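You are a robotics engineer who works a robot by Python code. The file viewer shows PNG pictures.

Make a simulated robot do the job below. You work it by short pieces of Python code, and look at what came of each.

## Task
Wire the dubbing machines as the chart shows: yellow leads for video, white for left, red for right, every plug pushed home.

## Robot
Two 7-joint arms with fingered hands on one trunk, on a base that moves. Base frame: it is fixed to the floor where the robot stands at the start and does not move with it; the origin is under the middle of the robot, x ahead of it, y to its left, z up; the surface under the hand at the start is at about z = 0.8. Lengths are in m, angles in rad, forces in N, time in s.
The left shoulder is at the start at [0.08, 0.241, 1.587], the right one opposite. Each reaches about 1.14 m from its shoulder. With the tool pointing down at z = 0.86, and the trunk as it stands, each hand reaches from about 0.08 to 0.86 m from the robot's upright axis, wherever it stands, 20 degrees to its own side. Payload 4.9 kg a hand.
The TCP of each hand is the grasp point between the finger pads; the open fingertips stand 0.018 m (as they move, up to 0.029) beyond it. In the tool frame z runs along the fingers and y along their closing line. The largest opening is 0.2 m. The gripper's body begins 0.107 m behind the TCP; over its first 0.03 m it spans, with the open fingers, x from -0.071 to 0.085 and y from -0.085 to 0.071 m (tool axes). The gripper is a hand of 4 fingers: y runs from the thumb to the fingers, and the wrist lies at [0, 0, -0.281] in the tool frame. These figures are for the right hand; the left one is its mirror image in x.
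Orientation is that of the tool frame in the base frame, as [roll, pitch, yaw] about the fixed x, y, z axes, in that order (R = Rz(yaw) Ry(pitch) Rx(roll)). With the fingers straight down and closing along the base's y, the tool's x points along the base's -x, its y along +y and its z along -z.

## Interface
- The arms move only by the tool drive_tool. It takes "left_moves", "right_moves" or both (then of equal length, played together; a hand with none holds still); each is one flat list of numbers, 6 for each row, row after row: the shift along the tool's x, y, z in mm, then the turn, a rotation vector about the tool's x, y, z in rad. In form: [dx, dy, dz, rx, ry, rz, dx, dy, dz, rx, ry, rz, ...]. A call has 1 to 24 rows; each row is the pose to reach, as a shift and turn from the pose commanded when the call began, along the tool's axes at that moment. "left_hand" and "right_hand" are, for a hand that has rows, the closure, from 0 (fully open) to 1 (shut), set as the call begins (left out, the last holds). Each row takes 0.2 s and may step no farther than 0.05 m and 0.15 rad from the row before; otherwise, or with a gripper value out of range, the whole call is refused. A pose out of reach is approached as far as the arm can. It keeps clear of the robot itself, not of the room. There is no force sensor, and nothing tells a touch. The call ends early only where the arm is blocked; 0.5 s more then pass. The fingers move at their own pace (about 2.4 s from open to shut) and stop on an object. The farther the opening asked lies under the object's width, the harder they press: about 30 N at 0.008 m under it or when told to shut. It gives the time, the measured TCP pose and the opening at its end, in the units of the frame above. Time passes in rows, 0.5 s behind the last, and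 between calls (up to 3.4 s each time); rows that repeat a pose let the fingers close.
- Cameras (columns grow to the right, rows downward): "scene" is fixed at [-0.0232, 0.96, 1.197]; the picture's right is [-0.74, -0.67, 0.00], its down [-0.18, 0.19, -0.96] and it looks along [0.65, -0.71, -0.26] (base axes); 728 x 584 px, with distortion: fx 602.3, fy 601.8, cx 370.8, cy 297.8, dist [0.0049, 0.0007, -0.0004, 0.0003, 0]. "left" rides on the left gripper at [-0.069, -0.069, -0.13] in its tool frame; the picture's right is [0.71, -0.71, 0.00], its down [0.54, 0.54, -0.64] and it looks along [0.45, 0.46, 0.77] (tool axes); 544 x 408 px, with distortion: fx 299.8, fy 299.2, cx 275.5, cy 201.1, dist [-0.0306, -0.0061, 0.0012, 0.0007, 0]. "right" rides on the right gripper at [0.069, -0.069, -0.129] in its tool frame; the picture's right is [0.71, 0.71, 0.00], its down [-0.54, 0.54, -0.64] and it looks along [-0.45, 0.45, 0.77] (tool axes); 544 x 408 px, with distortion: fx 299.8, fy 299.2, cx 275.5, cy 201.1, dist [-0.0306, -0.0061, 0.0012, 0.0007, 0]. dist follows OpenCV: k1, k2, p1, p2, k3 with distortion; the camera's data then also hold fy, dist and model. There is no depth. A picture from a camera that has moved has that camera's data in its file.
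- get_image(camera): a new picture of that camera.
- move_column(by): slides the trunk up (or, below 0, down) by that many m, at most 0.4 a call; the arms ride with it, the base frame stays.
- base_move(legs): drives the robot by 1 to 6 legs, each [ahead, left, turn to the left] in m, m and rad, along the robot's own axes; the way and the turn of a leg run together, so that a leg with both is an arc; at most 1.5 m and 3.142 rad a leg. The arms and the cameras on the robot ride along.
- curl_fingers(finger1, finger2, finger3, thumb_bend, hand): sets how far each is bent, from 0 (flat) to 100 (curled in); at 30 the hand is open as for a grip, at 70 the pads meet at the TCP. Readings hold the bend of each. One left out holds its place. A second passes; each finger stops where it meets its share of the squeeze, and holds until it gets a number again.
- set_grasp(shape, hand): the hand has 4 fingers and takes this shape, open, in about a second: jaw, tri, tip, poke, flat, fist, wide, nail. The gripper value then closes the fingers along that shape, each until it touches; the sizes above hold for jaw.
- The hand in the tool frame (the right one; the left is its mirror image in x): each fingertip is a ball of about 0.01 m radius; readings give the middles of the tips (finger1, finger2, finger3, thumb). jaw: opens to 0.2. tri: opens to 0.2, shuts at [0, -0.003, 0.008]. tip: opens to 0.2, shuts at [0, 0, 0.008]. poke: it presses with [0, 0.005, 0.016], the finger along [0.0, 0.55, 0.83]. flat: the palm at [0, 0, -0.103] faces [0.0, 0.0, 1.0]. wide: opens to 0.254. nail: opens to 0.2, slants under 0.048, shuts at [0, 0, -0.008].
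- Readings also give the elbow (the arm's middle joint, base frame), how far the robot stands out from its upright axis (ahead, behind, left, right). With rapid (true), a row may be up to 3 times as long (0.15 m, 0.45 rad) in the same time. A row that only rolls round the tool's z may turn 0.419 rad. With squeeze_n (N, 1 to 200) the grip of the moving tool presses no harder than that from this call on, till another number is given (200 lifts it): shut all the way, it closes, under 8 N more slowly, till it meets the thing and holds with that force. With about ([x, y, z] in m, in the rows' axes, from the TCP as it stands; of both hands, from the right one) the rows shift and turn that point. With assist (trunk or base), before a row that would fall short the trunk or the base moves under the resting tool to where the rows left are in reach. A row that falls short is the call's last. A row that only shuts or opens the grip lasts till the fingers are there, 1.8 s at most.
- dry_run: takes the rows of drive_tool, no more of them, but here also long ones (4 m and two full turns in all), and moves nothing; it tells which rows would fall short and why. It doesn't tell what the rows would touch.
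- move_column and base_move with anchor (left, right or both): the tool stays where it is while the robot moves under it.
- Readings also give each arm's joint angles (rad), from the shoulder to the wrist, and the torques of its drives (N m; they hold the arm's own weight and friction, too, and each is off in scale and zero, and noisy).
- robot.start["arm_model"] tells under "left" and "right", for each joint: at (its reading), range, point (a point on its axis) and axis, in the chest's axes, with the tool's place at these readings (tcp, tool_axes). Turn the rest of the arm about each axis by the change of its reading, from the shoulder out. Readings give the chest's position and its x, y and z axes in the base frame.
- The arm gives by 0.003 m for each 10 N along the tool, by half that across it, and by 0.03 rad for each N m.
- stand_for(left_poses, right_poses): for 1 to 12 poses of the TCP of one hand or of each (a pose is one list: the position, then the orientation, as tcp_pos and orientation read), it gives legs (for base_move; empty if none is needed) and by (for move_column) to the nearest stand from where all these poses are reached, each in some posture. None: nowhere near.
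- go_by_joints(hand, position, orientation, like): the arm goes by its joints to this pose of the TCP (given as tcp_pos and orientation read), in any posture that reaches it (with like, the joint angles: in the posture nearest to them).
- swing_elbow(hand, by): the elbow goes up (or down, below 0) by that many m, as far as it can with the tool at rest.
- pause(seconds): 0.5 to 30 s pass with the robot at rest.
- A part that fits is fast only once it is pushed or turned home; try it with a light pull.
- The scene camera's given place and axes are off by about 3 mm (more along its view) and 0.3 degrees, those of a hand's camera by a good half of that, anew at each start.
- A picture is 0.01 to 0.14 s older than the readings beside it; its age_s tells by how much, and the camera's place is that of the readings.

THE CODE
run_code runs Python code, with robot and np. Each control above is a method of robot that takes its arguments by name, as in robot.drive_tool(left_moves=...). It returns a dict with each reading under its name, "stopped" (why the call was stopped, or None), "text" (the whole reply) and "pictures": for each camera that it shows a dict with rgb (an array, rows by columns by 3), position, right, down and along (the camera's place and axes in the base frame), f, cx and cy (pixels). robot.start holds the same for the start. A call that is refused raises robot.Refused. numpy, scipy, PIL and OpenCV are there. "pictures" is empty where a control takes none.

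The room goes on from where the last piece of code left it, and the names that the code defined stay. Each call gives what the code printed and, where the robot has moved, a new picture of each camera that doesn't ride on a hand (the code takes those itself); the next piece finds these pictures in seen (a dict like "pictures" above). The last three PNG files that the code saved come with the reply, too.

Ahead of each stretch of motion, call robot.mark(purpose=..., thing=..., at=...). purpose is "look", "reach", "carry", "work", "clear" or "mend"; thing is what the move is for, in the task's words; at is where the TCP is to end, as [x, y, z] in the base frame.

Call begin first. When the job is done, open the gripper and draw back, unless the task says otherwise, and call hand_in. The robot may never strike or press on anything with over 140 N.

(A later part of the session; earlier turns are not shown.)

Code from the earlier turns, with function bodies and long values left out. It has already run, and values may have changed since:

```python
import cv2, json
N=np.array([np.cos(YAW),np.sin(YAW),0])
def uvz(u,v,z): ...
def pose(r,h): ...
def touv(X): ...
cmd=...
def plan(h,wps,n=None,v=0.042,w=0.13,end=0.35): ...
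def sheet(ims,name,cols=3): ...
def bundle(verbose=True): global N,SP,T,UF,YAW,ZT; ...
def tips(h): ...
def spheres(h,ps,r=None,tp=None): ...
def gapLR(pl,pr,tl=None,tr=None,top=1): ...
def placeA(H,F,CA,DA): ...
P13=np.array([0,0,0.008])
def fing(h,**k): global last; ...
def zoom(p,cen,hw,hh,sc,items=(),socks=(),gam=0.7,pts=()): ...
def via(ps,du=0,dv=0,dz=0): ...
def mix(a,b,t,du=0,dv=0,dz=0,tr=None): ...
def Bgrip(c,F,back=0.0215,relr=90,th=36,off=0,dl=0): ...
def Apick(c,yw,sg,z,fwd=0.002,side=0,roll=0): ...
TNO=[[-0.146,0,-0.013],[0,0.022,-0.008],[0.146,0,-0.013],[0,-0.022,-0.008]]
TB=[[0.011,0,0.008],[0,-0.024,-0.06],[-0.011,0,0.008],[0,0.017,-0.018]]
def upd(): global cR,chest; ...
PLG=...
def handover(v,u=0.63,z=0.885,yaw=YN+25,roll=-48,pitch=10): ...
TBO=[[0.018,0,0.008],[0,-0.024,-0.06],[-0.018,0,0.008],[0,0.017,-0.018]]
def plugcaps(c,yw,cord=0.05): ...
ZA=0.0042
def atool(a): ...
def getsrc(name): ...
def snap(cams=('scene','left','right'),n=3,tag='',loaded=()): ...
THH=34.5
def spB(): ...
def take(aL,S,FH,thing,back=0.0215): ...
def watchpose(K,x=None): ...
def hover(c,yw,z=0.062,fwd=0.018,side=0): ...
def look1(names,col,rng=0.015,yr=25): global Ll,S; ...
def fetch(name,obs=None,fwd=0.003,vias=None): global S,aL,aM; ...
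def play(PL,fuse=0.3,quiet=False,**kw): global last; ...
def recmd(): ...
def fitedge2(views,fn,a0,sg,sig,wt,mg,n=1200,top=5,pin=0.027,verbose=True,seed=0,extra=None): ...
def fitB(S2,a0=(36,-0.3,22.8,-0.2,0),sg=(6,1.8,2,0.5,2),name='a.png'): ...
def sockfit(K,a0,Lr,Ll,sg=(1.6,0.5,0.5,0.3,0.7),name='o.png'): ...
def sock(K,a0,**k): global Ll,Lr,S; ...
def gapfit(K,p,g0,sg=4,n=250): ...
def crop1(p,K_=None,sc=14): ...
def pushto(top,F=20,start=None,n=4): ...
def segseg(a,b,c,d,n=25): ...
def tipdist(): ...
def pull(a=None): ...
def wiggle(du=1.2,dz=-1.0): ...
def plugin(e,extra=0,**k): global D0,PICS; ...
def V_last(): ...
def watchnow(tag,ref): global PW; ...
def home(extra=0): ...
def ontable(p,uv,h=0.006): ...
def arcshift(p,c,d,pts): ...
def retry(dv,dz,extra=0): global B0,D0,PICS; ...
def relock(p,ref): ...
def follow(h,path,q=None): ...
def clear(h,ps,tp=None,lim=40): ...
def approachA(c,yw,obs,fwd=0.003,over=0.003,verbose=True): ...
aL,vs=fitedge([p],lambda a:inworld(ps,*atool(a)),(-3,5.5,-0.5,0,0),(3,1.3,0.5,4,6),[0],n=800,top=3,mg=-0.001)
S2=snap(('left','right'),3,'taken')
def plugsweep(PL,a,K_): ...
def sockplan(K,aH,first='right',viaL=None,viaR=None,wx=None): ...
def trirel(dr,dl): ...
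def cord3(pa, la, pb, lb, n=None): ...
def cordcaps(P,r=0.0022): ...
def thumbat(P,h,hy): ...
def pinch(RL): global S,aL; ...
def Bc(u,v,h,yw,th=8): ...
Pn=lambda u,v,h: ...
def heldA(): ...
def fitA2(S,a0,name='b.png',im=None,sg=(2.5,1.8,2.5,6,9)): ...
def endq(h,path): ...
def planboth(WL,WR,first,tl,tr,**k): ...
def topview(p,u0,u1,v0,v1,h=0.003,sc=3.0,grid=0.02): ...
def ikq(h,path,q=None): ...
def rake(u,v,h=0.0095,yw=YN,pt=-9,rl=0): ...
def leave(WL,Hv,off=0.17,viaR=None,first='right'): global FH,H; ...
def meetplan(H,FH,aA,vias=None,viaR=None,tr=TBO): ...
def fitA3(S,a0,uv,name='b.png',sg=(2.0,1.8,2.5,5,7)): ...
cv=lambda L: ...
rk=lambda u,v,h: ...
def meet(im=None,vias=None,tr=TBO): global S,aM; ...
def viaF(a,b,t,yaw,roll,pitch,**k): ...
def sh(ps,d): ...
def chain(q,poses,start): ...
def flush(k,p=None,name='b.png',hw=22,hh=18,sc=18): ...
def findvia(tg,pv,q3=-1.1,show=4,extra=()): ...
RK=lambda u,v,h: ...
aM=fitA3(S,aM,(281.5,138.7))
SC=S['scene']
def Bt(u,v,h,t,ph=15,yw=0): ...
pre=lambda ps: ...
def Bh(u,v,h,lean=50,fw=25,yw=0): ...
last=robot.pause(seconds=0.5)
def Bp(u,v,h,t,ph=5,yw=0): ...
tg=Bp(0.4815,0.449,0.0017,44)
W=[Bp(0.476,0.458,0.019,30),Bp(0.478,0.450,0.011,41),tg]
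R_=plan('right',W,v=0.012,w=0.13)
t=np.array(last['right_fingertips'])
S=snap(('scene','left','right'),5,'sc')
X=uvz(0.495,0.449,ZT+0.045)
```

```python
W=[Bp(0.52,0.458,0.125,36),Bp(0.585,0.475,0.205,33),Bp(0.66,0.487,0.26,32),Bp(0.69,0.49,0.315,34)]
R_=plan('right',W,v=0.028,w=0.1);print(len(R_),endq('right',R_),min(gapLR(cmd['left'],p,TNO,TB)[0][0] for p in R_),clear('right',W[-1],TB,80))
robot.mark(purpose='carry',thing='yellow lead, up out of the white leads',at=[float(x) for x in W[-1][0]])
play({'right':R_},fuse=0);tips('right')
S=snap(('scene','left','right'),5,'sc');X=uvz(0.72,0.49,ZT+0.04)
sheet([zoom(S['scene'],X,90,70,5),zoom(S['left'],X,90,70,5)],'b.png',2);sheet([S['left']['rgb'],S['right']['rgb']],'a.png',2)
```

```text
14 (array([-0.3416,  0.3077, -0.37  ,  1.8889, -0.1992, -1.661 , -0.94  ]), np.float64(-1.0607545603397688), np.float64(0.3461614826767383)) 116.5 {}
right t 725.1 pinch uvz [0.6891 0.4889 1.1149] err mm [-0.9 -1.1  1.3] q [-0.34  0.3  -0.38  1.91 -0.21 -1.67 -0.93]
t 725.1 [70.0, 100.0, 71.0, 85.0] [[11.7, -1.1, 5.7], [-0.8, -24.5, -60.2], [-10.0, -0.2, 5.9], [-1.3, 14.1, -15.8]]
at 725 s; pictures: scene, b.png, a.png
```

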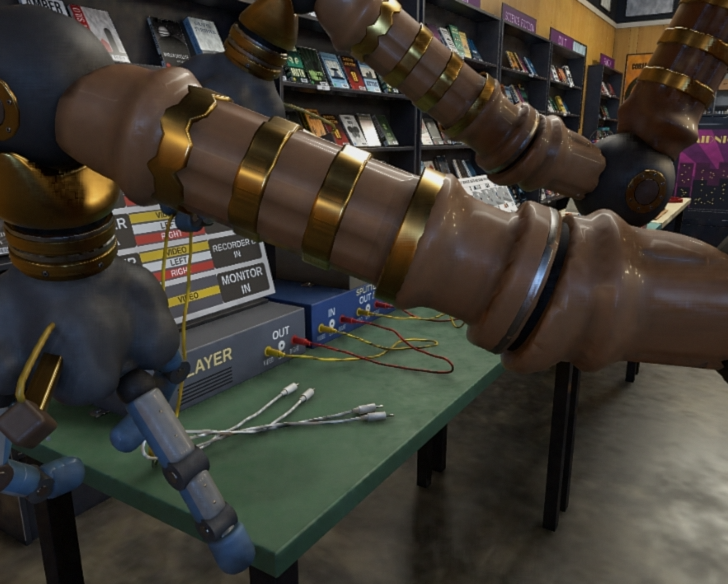

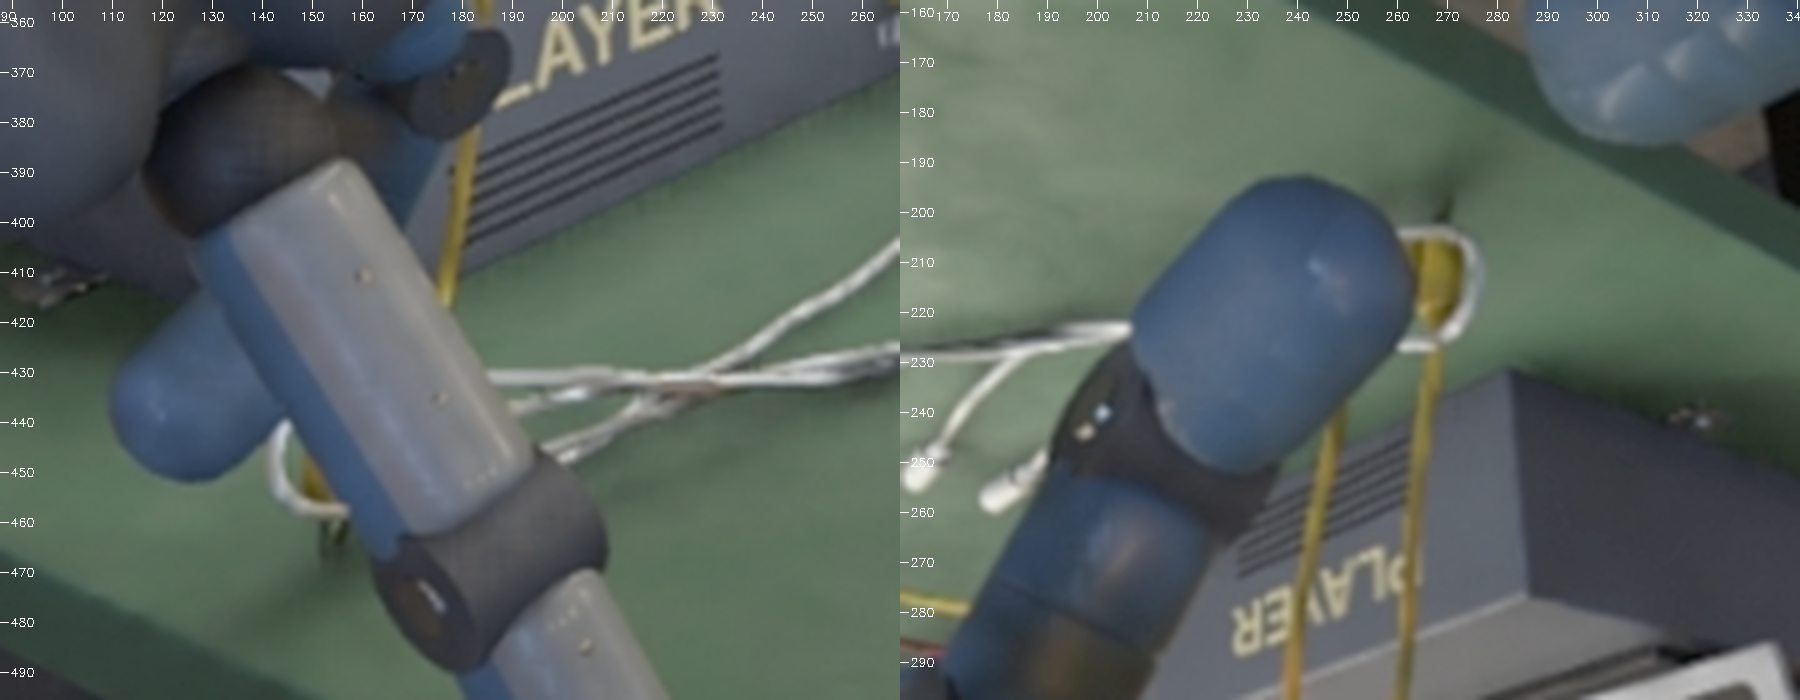

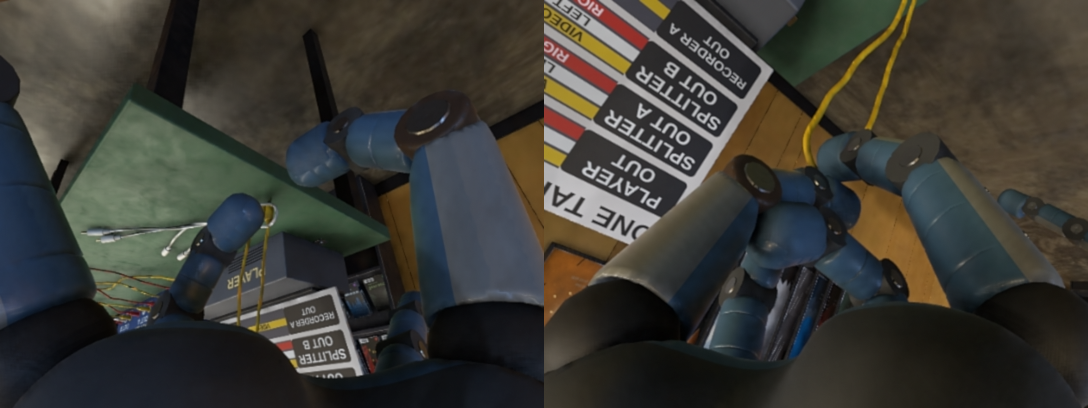

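```python
W=[Bp(0.665,0.485,0.385,38)]
R_=plan('right',W,v=0.025,w=0.1);robot.mark(purpose='carry',thing='yellow lead, up out of the white leads',at=[float(x) for x in W[-1][0]])
play({'right':R_},fuse=0)
S=snap(('scene','left'),5,'sc');X=uvz(0.68,0.47,ZT+0.06)
sheet([zoom(S['scene'],X,110,80,4),zoom(S['left'],X,110,80,4)],'b.png',2)
```

```text
right t 726.4 pinch uvz [0.665  0.484  1.1832] err mm [ 0.1 -1.  -0.4] q [-0.35  0.31 -0.4   2.07 -0.26 -1.79 -0.96]
at 727 s; pictures: scene, b.png
```

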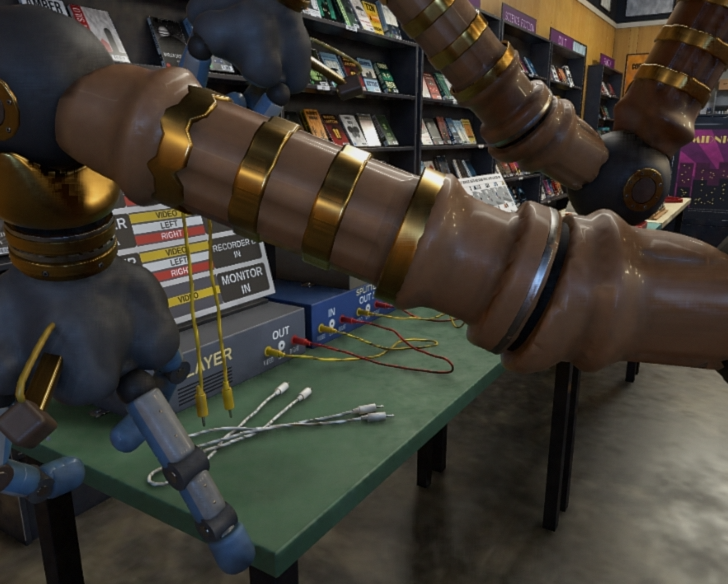

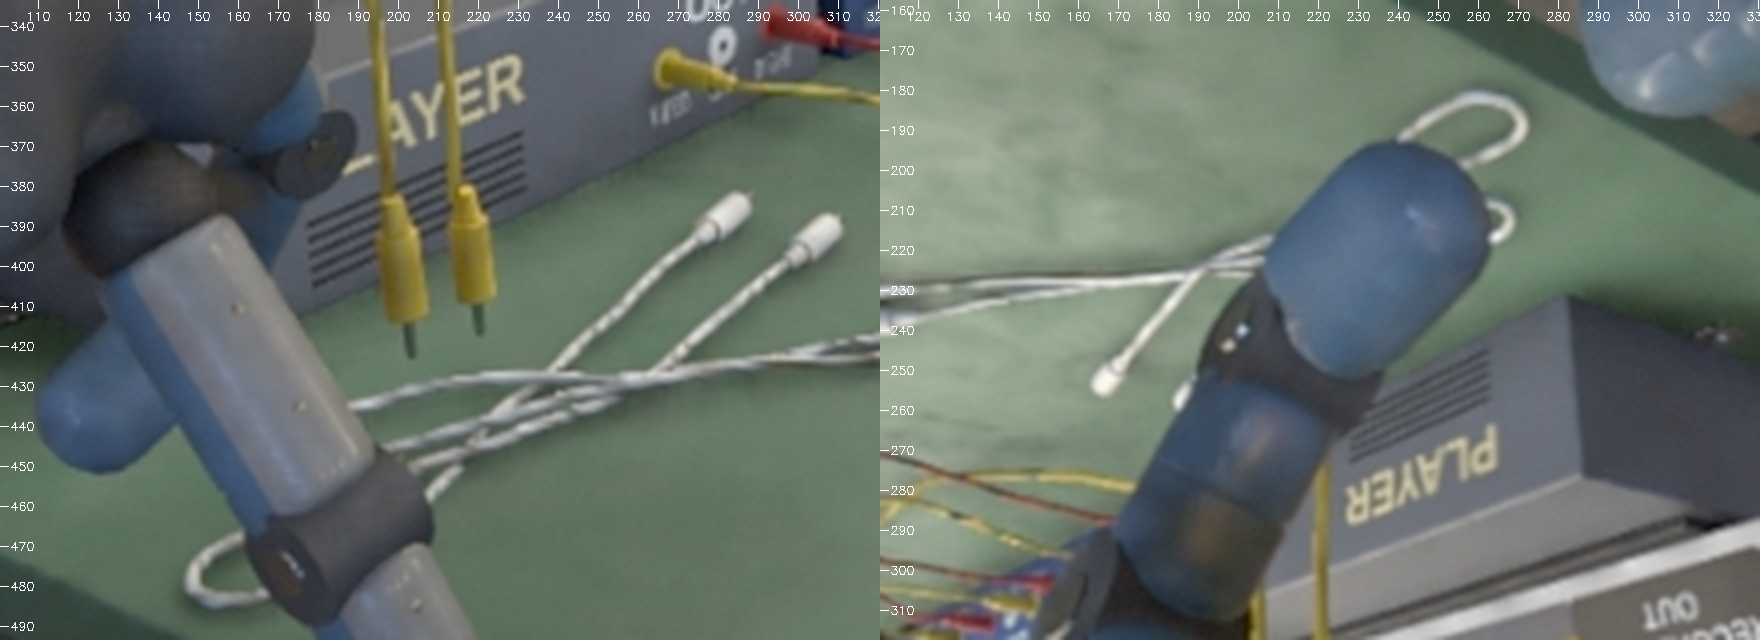

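```python
upd();q0=np.array(last['right_joint angles']);old=cmd['right']
D2=uvz(0.099-0.03,-0.5-0.38,0);pre2=lambda ps:(ps[0]-D2,ps[1])
for lean,fw in [(45,35),(35,35),(40,45)]:
    hp=Bh(0.58,0.30,0.41,lean,fw);cmd['right']=old;R_=plan('right',[hp],v=0.03,w=0.125);q,w,mg=endq('right',R_);print(lean,fw,len(R_),np.round(q,2),round(mg,2),min(gapLR(cmd['left'],p,TNO,TB)[0][0] for p in R_))
    cur=hp
    for ps in [Bh(0.605,-0.585,0.31,lean,fw-8),Bh(0.59,-0.68,0.2,lean+5,fw-15),Bh(0.575,-0.79,0.09,52,12),Bh(0.565,-0.85,0.04,55,8)]:
        cmd['right']=cur;R_=plan('right',[pre2(ps)],v=0.04,w=0.12);q,E=ikq('right',R_,q);print('   ',np.round(q,2),E,clear('right',ps,TB,60));cur=pre2(ps)
cmd['right']=old
```

```text
45 35 18 [-0.07 -0.13  0.1   2.48  0.65 -1.57  0.51] 0.09 202.0
    [-0.06 -0.28  0.13  2.36  0.75 -1.51  0.33] 0.0 {}
    [ 0.03 -0.25  0.33  2.03  1.   -1.62 -0.04] 0.0 {}
    [ 0.12 -0.05  0.54  1.57  0.9  -1.86 -0.43] 0.0 {}
    [ 0.28  0.14  0.61  1.24  0.68 -1.98 -0.7 ] 0.0 {'table': (14.7, 'f3.10')}
35 35 17 [-0.13 -0.08  0.06  2.51  0.45 -1.68  0.5 ] 0.06 201.6
    [-0.11 -0.25  0.08  2.41  0.54 -1.59  0.36] 0.0 {}
    [ 0.   -0.27  0.29  2.12  0.81 -1.61  0.01] 0.0 {}
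    [ 0.13 -0.04  0.53  1.57  0.9  -1.86 -0.43] 0.0 {}
    [ 0.28  0.14  0.6   1.24  0.68 -1.98 -0.7 ] 0.0 {'table': (14.7, 'f3.10')}
40 45 18 [-0.06 -0.24 -0.03  2.54  0.4  -1.37  0.51] 0.03 201.6
    [-0.05 -0.39  0.03  2.43  0.55 -1.29  0.33] 0.0 {}
    [ 0.01 -0.38  0.29  2.13  0.93 -1.37 -0.04] 0.0 {}
    [ 0.08 -0.05  0.58  1.57  0.9  -1.86 -0.43] 0.0 {}
    [ 0.24  0.15  0.65  1.24  0.67 -1.98 -0.71] 0.0 {'table': (14.7, 'f3.10')}
at 727 s; pictures: none, as the robot has not moved
```

```python
hp=Bh(0.585,0.28,0.40,45,33);R_=plan('right',[hp],v=0.03,w=0.125);print(endq('right',R_))
robot.mark(purpose='carry',thing='yellow lead, to the free table by the recorders',at=[float(x) for x in hp[0]+D2])
play({'right':R_},fuse=0);tips('right')
S=snap(('scene',),3,'sc');X=uvz(0.585,0.28,ZT+0.1)
sheet([zoom(S['scene'],X,110,80,4,pts=[uvz(0.585,0.28,ZT+h) for h in(0,0.05,0.1)])],'b.png',2)
```

```text
(array([-0.0417, -0.1105,  0.1427,  2.4343,  0.7127, -1.6178,  0.46  ]), np.float64(-1.6177612022090788), np.float64(0.1313753572997287))
right t 732.3 pinch uvz [0.5826 0.2784 1.1983] err mm [-2.4 -1.6 -0.4] q [-0.05 -0.12  0.15  2.45  0.71 -1.62  0.46]
t 732.3 [70.0, 100.0, 71.0, 84.0] [[11.7, -1.1, 5.7], [-0.6, -24.1, -60.8], [-10.1, 1.2, 5.9], [0.7, 17.3, -17.5]]
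at 733 s; pictures: scene, b.png
```

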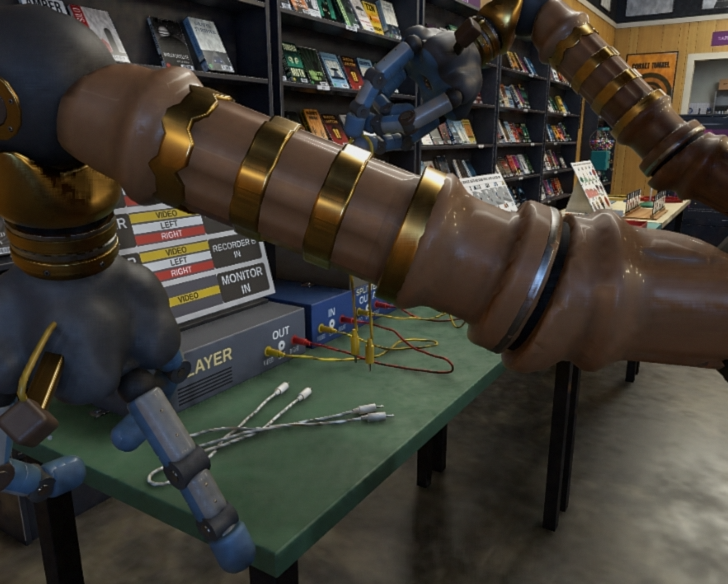

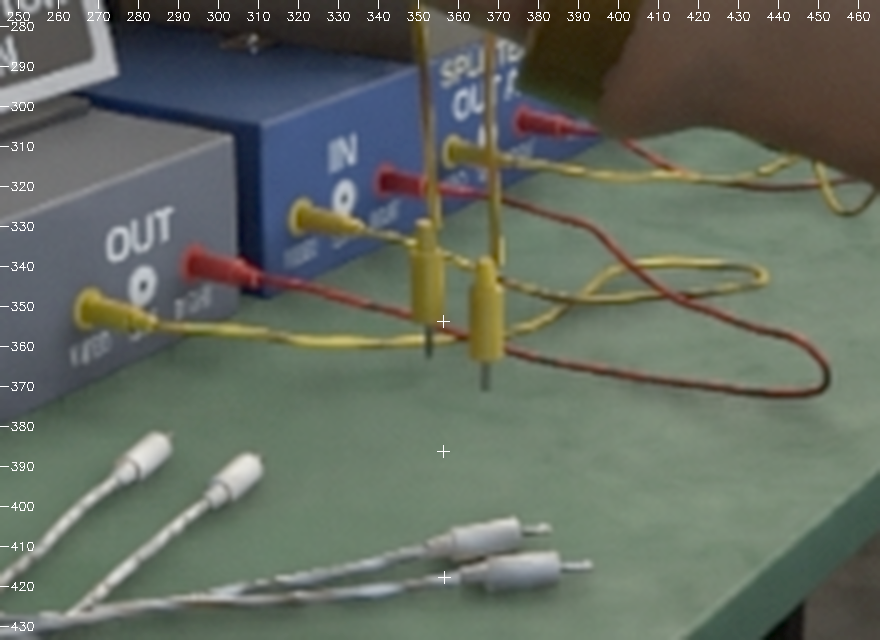

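```python
bx=touv(np.array([*last['robot x, y, heading'][:2],0]));print(bx)
last=robot.base_move(legs=[[0.0,-0.72,0.0],[float(0.099-bx[0]),float(-0.5-bx[1]+0.72),0.0]]);recmd();tips('right');print(touv(cmd['right'][0]+cmd['right'][1]@P13))
S=snap(('scene','left','right'),3,'sc')
sheet([S['left']['rgb'],S['right']['rgb'],zoom(S['scene'],uvz(0.63,-0.6,ZT+0.1),70,68,3)],'b.png',3)
```

```text
[0.0324 0.3815 0.    ]
[0.1907, -0.484, 0.18] [ 0.107 -0.511  1.565] None
t 741.8 [70.0, 100.0, 71.0, 84.0] [[11.7, -1.1, 5.7], [-0.1, -24.5, -59.5], [-10.1, 1.2, 5.9], [0.3, 14.6, -14.9]]
[ 0.6573 -0.6095  1.1992]
at 743 s; pictures: scene, b.png
```

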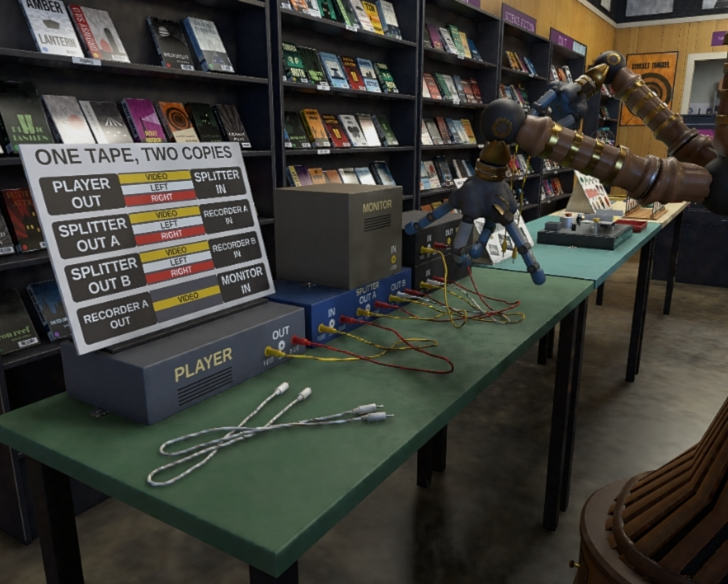

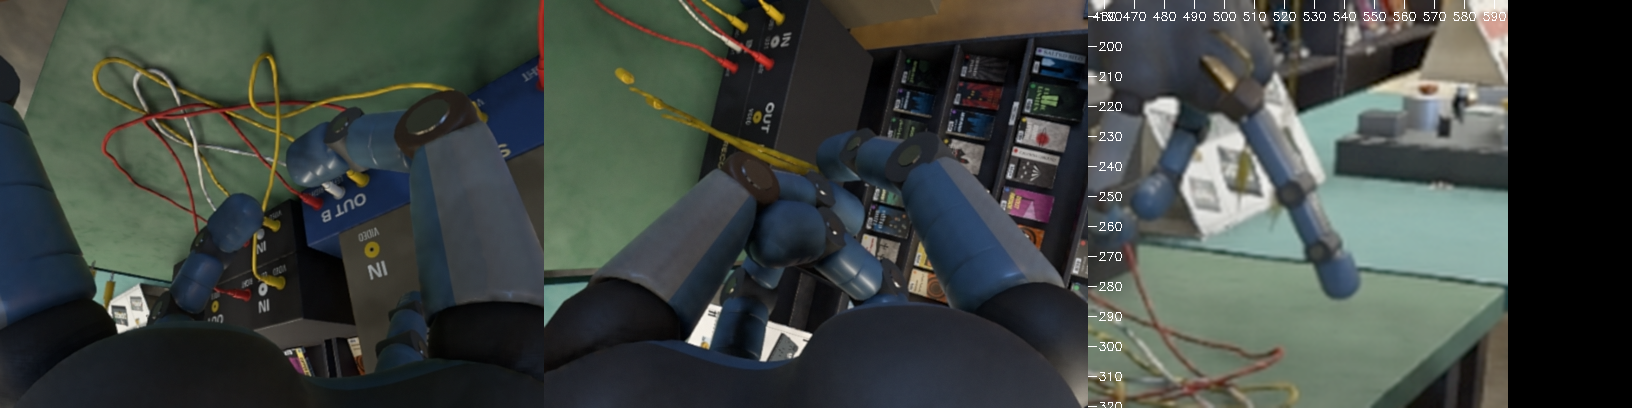

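```python
print([np.round(touv(ontable(SC,p,0)),3) for p in [(537,244),(612,249),(492,264),(533,244)]])
W=[Bh(0.628,-0.565,0.33,45,26),Bh(0.612,-0.665,0.295,47,24),Bh(0.597,-0.77,0.225,50,22),Bh(0.582,-0.845,0.13,53,21),Bh(0.572,-0.885,0.04,55,20)]
R_=plan('right',W,v=0.03,w=0.1);print(len(R_),endq('right',R_),clear('right',W[-1],TB,60))
robot.mark(purpose='carry',thing='yellow lead, down on the table by the recorders',at=[float(x) for x in W[-1][0]])
play({'right':R_},fuse=0)
S=snap(('scene','left','right'),5,'sc')
sheet([topview(S[c],0.48,0.76,-0.92,-0.42,0.005,1.2,0.05) for c in ('scene','left','right')],'a.png',3)
sheet([S['left']['rgb'],S['right']['rgb']],'b.png',3)
```

```text
[array([ 0.812, -1.321,  0.799]), array([ 0.548, -1.366,  0.799]), array([ 0.821, -0.873,  0.799]), array([ 0.825, -1.313,  0.799])]
20 (array([ 0.2857,  0.0646,  0.6623,  1.3078,  0.8329, -1.8652, -0.7053]), np.float64(-1.5334428130409545), np.float64(0.1370476300610246)) {'table': (14.1, 'f3.10')}
right t 748.1 pinch uvz [ 0.5729 -0.8832  0.8396] err mm [0.9 1.8 1. ] q [ 0.27  0.05  0.67  1.32  0.84 -1.87 -0.7 ]
at 748 s; pictures: scene, a.png, b.png
```

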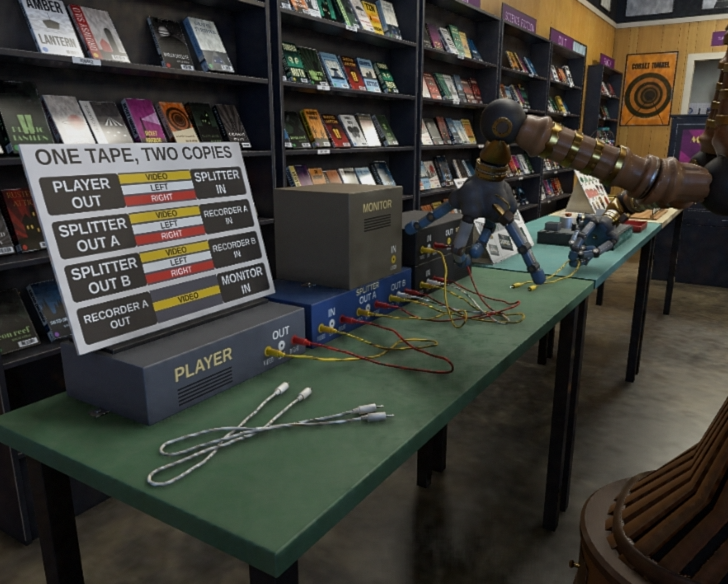

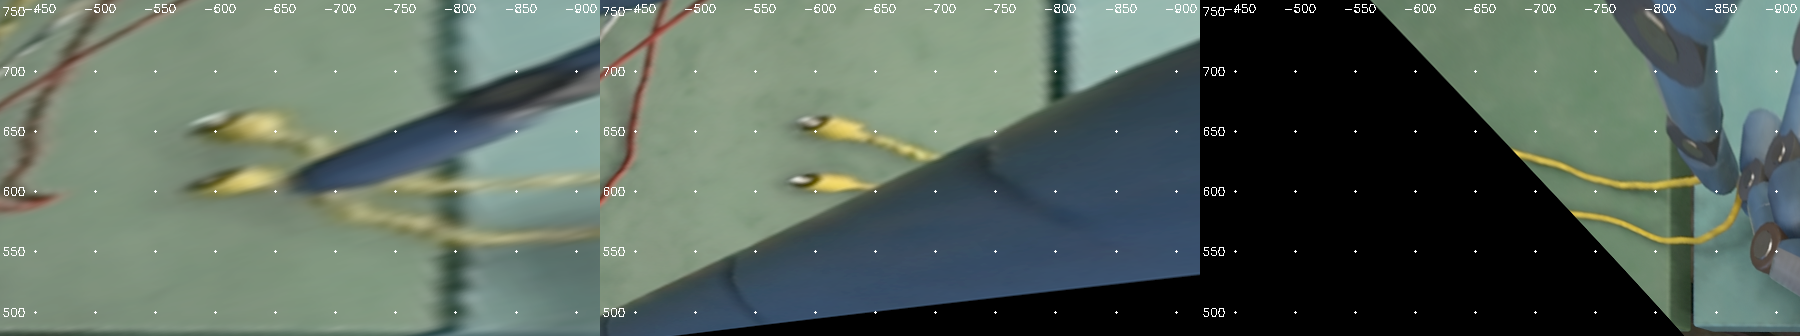

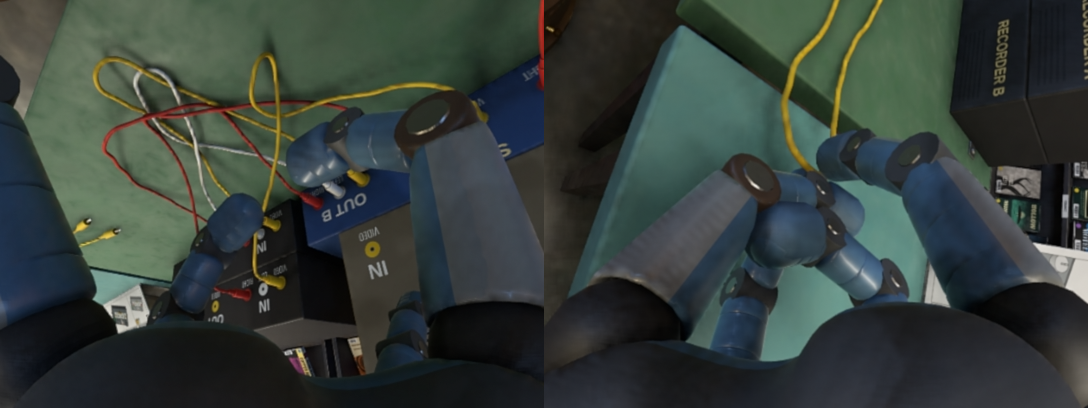

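```python
PLG['Y1a']=(uvz(0.654,-0.615,ZT+0.006),88);PLG['Y1b']=(uvz(0.608,-0.610,ZT+0.006),95)
hv=hover(*PLG['Y1a'],z=0.075,fwd=0.02,side=0.008);Hv=handover(-0.57,0.635);H,FH=Hv;c1=cmd['right'];c0=cmd['left'];K=None
pk=Apick(*PLG['Y1a'],1,ZA,0.003,0)
for off in (0.2,0.24,0.28):
    wb=Bgrip(*Hv,relr=100,th=THH,off=off);print(off,np.round(touv(wb[0]),3),gapLR(pk,wb,TNO,TBO)[0],gapLR(hv,wb,TNO,TBO)[0])
print(clear('left',pk,TNO,60),clear('left',hv,TNO,60))
wb=Bgrip(*Hv,relr=100,th=THH,off=0.26)
WR=[Bh(0.566,-0.905,0.058,48,20),Bh(0.556,-0.915,0.11,50,20),wb]
WL=[mix(c0,via(hv,dz=0.07,du=-0.03),0.55,tr=0.6),hv]
PL,sw=planboth(WL,WR,'right',TNO,TBO,gap=20);print(sw,len(PL['left']))
q,_,_=endq('left',PL['left']);aA=placeA(*Hv,*atool(np.array([-4,-2,-2,0,-2.])));wA=watchpose('RAo')
for o in chain(q,[[pk],[mix(pk,aA,0.42,dz=0.022,tr=0.25),aA],[mix(aA,wA,0.45,du=-0.018,dv=0.02,dz=0.012),wA]],hv): print(o)
print(clear('left',aA,TNO,70),clear('left',wA,TNO,70))
```

```text
0.2 [ 0.551 -0.758  0.965] (51.9, 'cam', 'f1.14') (57.2, 'f1.11', 'f3.14')
0.24 [ 0.539 -0.793  0.981] (91.9, 'cam', 'f1.14') (90.6, 'f1.13', 'f3.14')
0.28 [ 0.526 -0.827  0.997] (131.9, 'cam', 'f1.14') (126.8, 'f1.14', 'f3.14')
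{'table': (-2.6, 'f2.14')} {}
rows 12 lead 0 ((108.5, 'f1.13', 'f3.14', 11), {('right', 'table'): (21.8, 'f3.10', 0)})
right hand would fall short: row 4 (row 4: joint 6 at its end (1 is at the shoulder); short by 0.032 m and 0.122 rad; another posture of the arm reaches the last pose; with assist the robot looks for a place from which the rows are in reach)
left fingertips at the last pose, as now bent (base frame): [[0.738, -0.617, 0.889], [0.766, -0.472, 0.883], [0.748, -0.328, 0.886], [0.721, -0.471, 0.883]]
right fingertips at the last pose, as now bent (base frame): [[0.66, -0.695, 0.995], [0.634, -0.761, 1.001], [0.671, -0.704, 0.979], [0.676, -0.721, 1.005]]
   right [-0.39 -0.29  0.99  1.76  1.39 -1.78 -0.62] j6 max -1.78 margin 0.02
   left [ 0.03  0.37 -0.89  1.42  0.28 -1.66  0.63] j6 max -1.66 margin 0.19
((-99,), {}) 12
([-0.07, 0.41, -0.88, 1.18, 0.32, -1.46, 0.65], np.float64(0.0))
([0.32, -0.22, -0.53, 1.74, 0.59, -1.03, -1.24], np.float64(0.0))
([0.77, 0.42, -0.98, 1.57, 1.07, -1.99, -1.27], np.float64(0.0))
{'rec': (39.3, 'f3.14'), 'table': (49.4, 'th.10'), 'plug RAR': (44.6, 'f3.14')} {'mon': (69.1, 'palm'), 'rec': (16.9, 'f3.14'), 'plug RAR': (52.0, 'f3.14'), 'plug RAY': (48.8, 'f3.14')}
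at 748 s; pictures: scene
```

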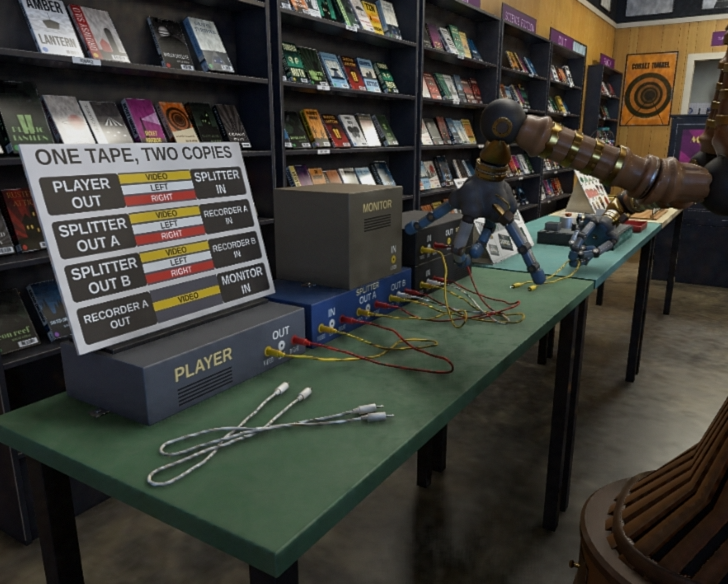

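```python
wb=Bgrip(*Hv,relr=100,th=THH,off=0.2)
WR=[Bh(0.560,-0.897,0.058,49,27),Bh(0.548,-0.885,0.11,52,31),wb]
PL,sw=planboth(WL,WR,'right',TNO,TBO,gap=20);print(sw,len(PL['left']))
q=np.array(last['right_joint angles'])
for ps in PL['right']: q,_=ikq('right',[ps],q);print(round(q[5],2),end=' ')
lows=[]
for p in PL['left']:
    C,rad=spheres('left',p,None,TNO);i=np.argmax(C@N);lows.append(np.round(touv(C[i])-[0,0,ZT+rad[i]],3).tolist())
print(lows)
```

```text
rows 12 lead 0 ((52.9, 'f1.13', 'f3.14', 10), {('right', 'table'): (17.3, 'f3.10', 0)})
   right [ 0.18 -0.2   0.45  1.75  1.23 -1.81 -0.67] j6 max -1.74 margin 0.16
   left [ 0.03  0.37 -0.89  1.42  0.28 -1.66  0.63] j6 max -1.66 margin 0.19
((52.9, 'f1.13', 'f3.14', 10), {('right', 'table'): (17.3, 'f3.10', 0)}) 12
-1.8 -1.74 -1.77 -1.83 -1.85 -1.83 -1.81 -1.81 -1.81 -1.81 -1.81 -1.81 [[0.751, -0.188, 0.198], [0.748, -0.205, 0.193], [0.744, -0.223, 0.188], [0.739, -0.242, 0.183], [0.732, -0.261, 0.177], [0.723, -0.282, 0.171], [0.713, -0.307, 0.164], [0.704, -0.339, 0.151], [0.696, -0.372, 0.132], [0.706, -0.57, 0.141], [0.716, -0.595, 0.122], [0.722, -0.609, 0.111]]
at 748 s; pictures: scene
```

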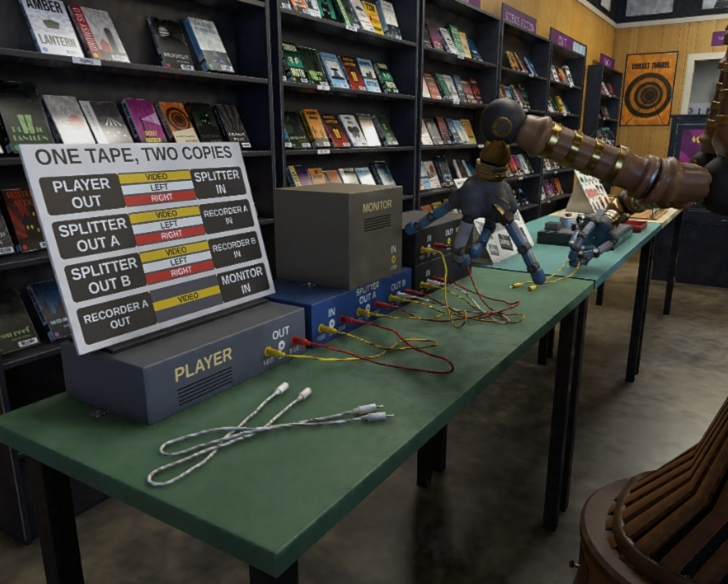

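```python
robot.mark(purpose='clear',thing='right hand off the yellow lead',at=[float(x) for x in wb[0]]);fing('right',finger1=67,finger3=67)
THING='yellow plug for Recorder A OUT';robot.mark(purpose='reach',thing=THING,at=[float(x) for x in hv[0]])
play(PL,quiet=True);look1(['Y1a','Y1b'],'Y');sheet([S['right']['rgb']],'b.png')
```

```text
right t 749.2 [67.0, 100.0, 67.0, 84.0] [[17.4, -0.2, 8.1], [0.3, -23.5, -60.3], [-17.3, 0.0, 8.2], [0.0, 18.0, -18.7]]
no sockets
Y1a coarse [ 0.6523 -0.6083  0.8046] 84 0.98 fine [ 0.6522 -0.6084  0.8046] 82.9 q 0.98 seen 1.00
Y1b coarse [ 0.6083 -0.6014  0.8046] 91 0.97 fine [ 0.6081 -0.6018  0.8046] 91.6 q 0.98 seen 1.00
at 753 s; pictures: scene, a.png, b.png
```

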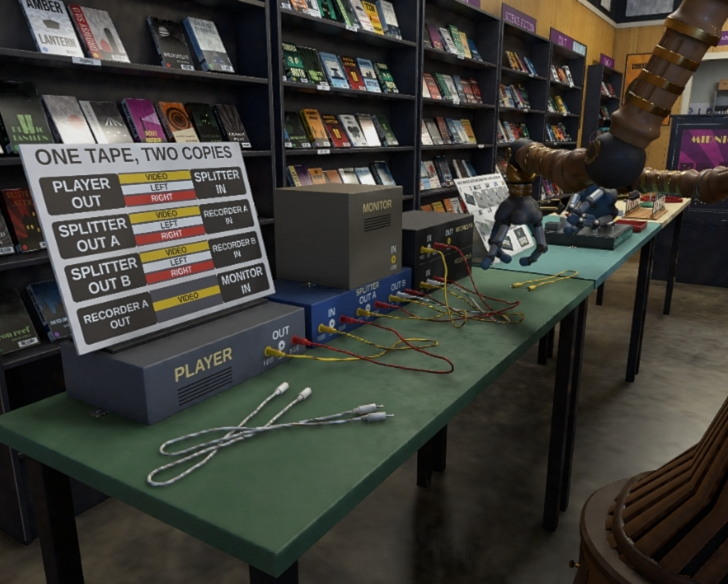

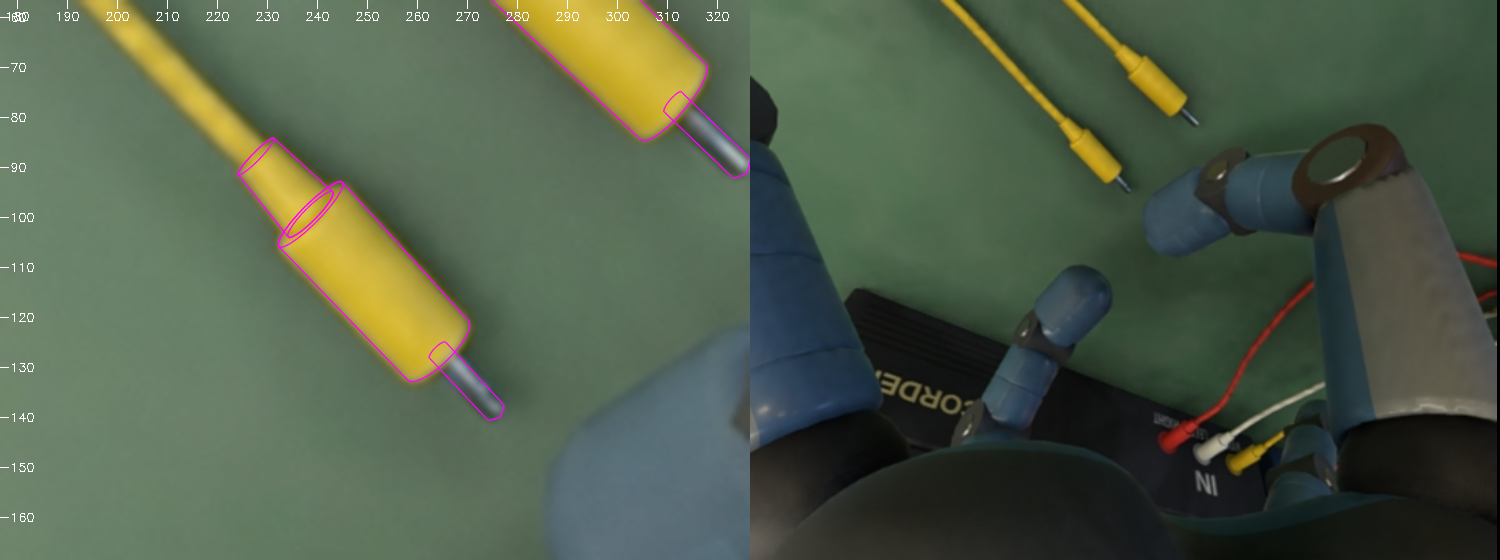

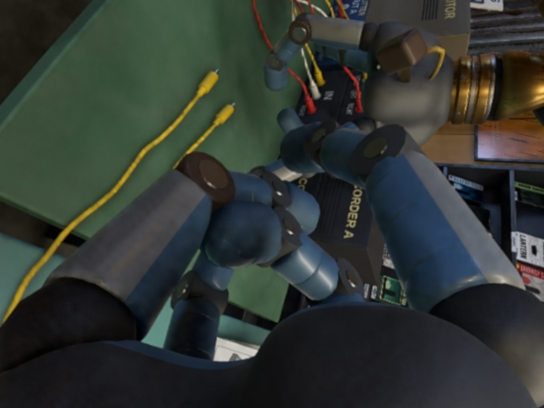

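```python
obs=plugcaps(*PLG['Y1b']);wp,sf=approachA(*PLG['Y1a'],obs,0.002);print(sf,len(wp))
ok=fetch('Y1a',obs,0.002);print(ok,aL,aM)
```

```text
sweep from -5 (h 3.0) to -12
-0.012 4
sweep from -5 (h 3.0) to -12
end clear {'table': (-5.6, 'f2.14')}
left t 754.7 pinch uvz [ 0.6644 -0.6112  0.797 ] err mm [ 1.8 -0.   5.4] q [-0.03  0.44 -0.95  1.18  0.36 -1.47  0.58]
tip heights mm f2 13.9 th 15.4
spacing 24.4 t 758.0 [23.0, 75.0, 26.0, 63.0] [[-120.9, -0.4, 5.1], [-0.7, 11.6, -10.1], [116.6, 0.0, 5.3], [0.6, -12.8, -8.6]]
edge fit [-1.5 -1.2 -1.8  1.8 -3.4] scores [86] off [] alts [85, 85, 78]
rows 11 lead 2 ((18.8, 'f1.7', 'f1.14', 5), {})
   left [ 0.44 -0.23 -0.62  1.74  0.6  -1.08 -1.25] j6 max -1.08 margin 0.49
   right [ 0.06 -0.22  0.2   1.62  1.22 -1.42 -0.68] j6 max -1.42 margin 0.20
t 760.8 [23.0, 75.0, 26.0, 63.0] [[-120.9, -0.4, 5.1], [-0.4, 10.4, -9.8], [116.6, 0.0, 5.3], [0.6, -12.8, -8.6]]
edge fit [-1.3 -1.2 -1.7  1.3 -2.7] scores [66] off [] alts [66, 66, 65]
rear px [280.5 145.4]
True [-1.4593 -1.1619 -1.7512  1.828  -3.3504] [-1.2542 -1.2147 -1.7233  1.3027 -2.7382]
at 761 s; pictures: scene, a.png, b.png
```

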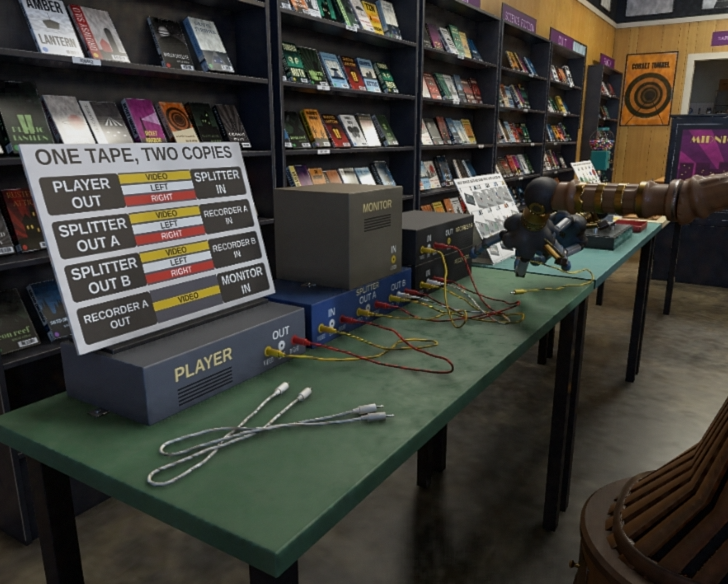

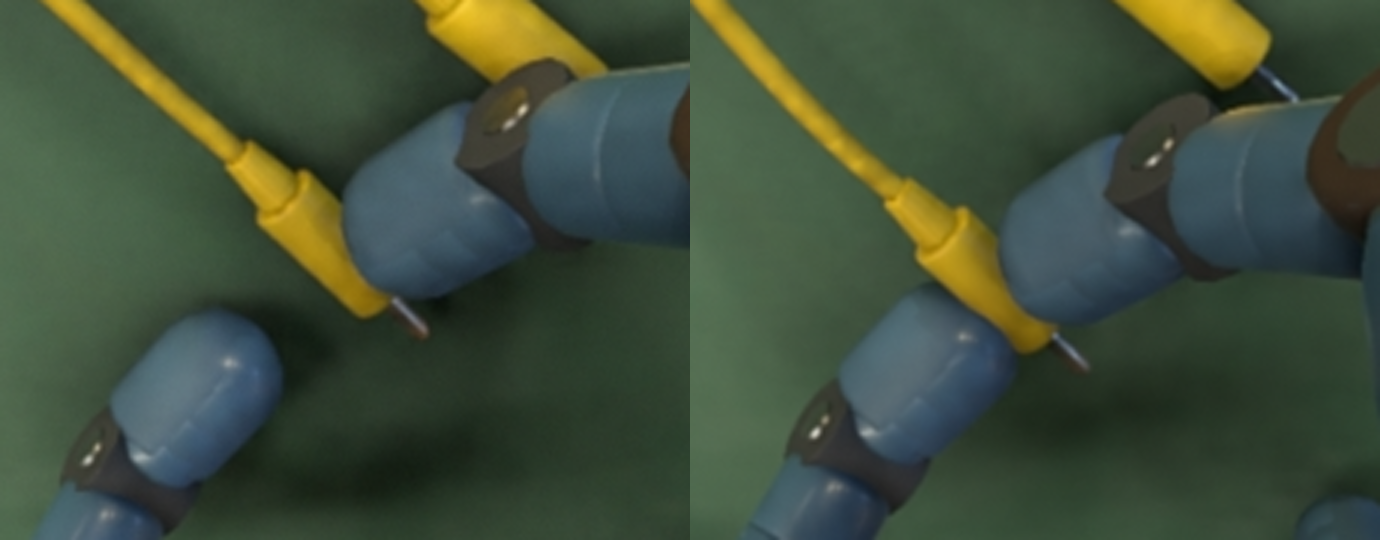

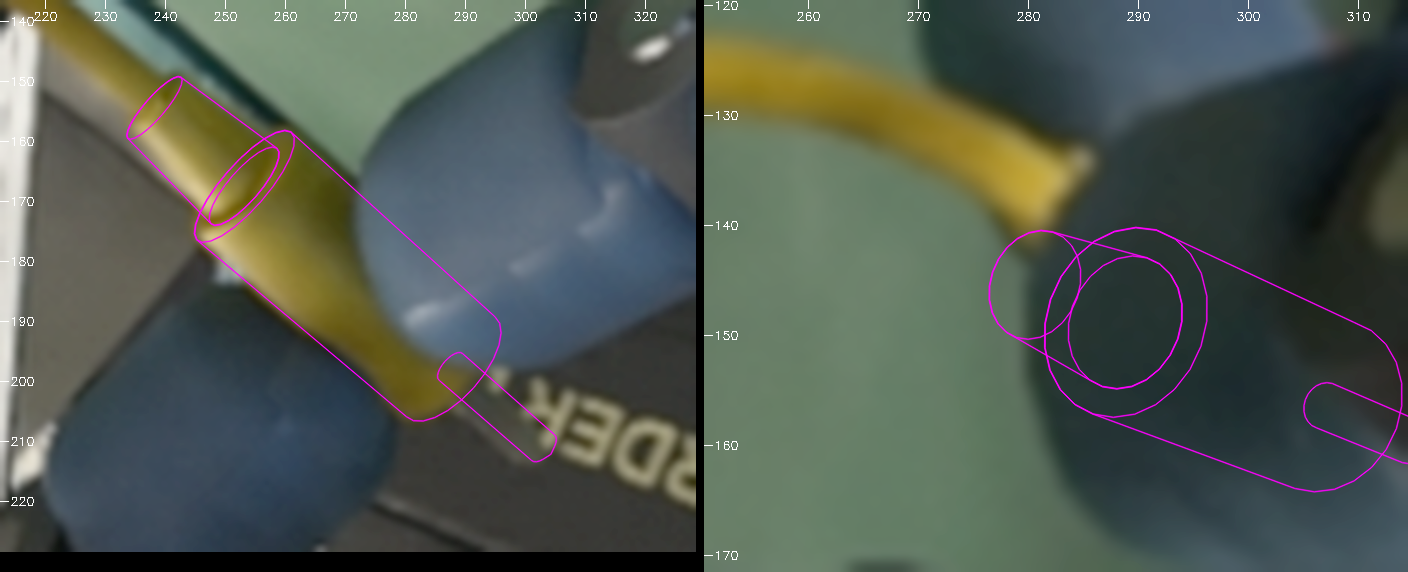

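```python
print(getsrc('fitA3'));aM=fitA3(S,aM,(282.5,137.6))
```

```text
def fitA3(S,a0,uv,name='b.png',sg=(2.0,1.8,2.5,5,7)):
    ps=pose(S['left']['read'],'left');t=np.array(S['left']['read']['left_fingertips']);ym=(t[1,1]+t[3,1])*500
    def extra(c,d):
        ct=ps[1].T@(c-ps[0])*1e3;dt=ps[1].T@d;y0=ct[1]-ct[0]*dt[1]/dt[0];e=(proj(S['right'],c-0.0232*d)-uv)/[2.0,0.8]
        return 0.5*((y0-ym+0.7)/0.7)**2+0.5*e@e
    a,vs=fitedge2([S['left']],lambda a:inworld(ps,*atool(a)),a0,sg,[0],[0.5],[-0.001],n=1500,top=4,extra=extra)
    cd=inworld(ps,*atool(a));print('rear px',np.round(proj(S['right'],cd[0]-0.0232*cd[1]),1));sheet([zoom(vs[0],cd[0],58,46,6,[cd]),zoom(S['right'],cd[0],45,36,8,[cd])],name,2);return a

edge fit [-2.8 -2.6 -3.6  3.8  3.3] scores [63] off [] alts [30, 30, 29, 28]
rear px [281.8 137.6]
at 761 s; pictures: b.png
```

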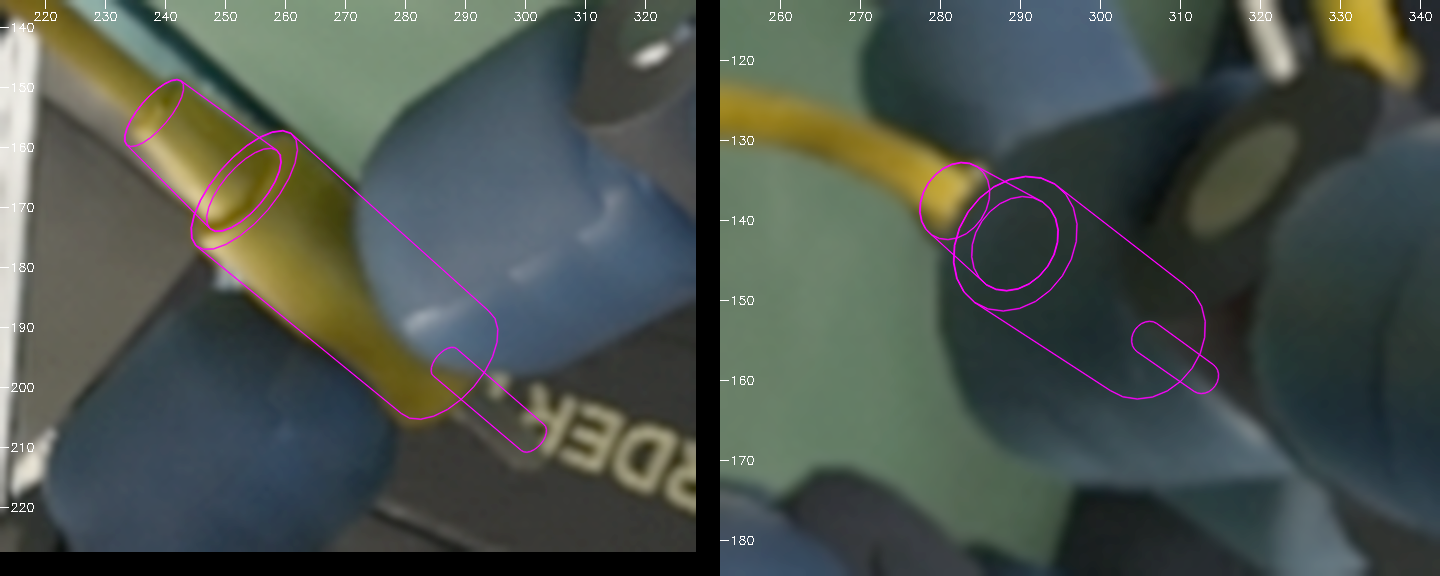

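```python
K='RAo';aH=take(aM,S,FH,THING,0.0218);print(aH)
PL,sw=sockplan(K,aH);print(sw,len(PL['right']))
sheet([S2['left']['rgb'],S2['right']['rgb']],'c.png',2)
```

```text
3 [(1.3, 'f1.9', 'th.4'), (4.6, 'f2.13', 'th.14'), (4.8, 'th.14', 'f3.14')]
right t 763.2 [70.0, 100.0, 70.0, 84.0] [[10.2, -0.7, 7.2], [0.3, -24.1, -59.8], [-9.6, -0.2, 7.8], [0.2, 17.8, -18.5]]
B spacing 19.8
B spacing 19.8
edge fit [35.  -0.6 23.1  0.3  3.8] scores [34, 109] off [[-1.5, -1.5]] alts [131, 130, 126, 125, 120]
[35.0023 -0.6122 23.1102  0.3212  3.7857]
rows 10 lead 0 ((14.8, 'f2.10', 'palm', 8), {('left', 'plug RAR'): (18.9, 'f3.14', 0), ('left', 'rec'): (16.9, 'f3.14', 9)})
   right [-0.13  0.08 -0.44  1.69 -0.33 -1.27  0.66] j6 max -1.06 margin 0.57
   left [ 0.77  0.43 -0.97  1.56  1.07 -1.99 -1.27] j6 max -1.31 margin 0.02
plugs (25.6, 'RAR', 'f1.10', 9, 10)
((14.8, 'f2.10', 'palm', 8), {('left', 'plug RAR'): (18.9, 'f3.14', 0), ('left', 'rec'): (16.9, 'f3.14', 9)}) 10
at 766 s; pictures: scene, a.png, c.png
```

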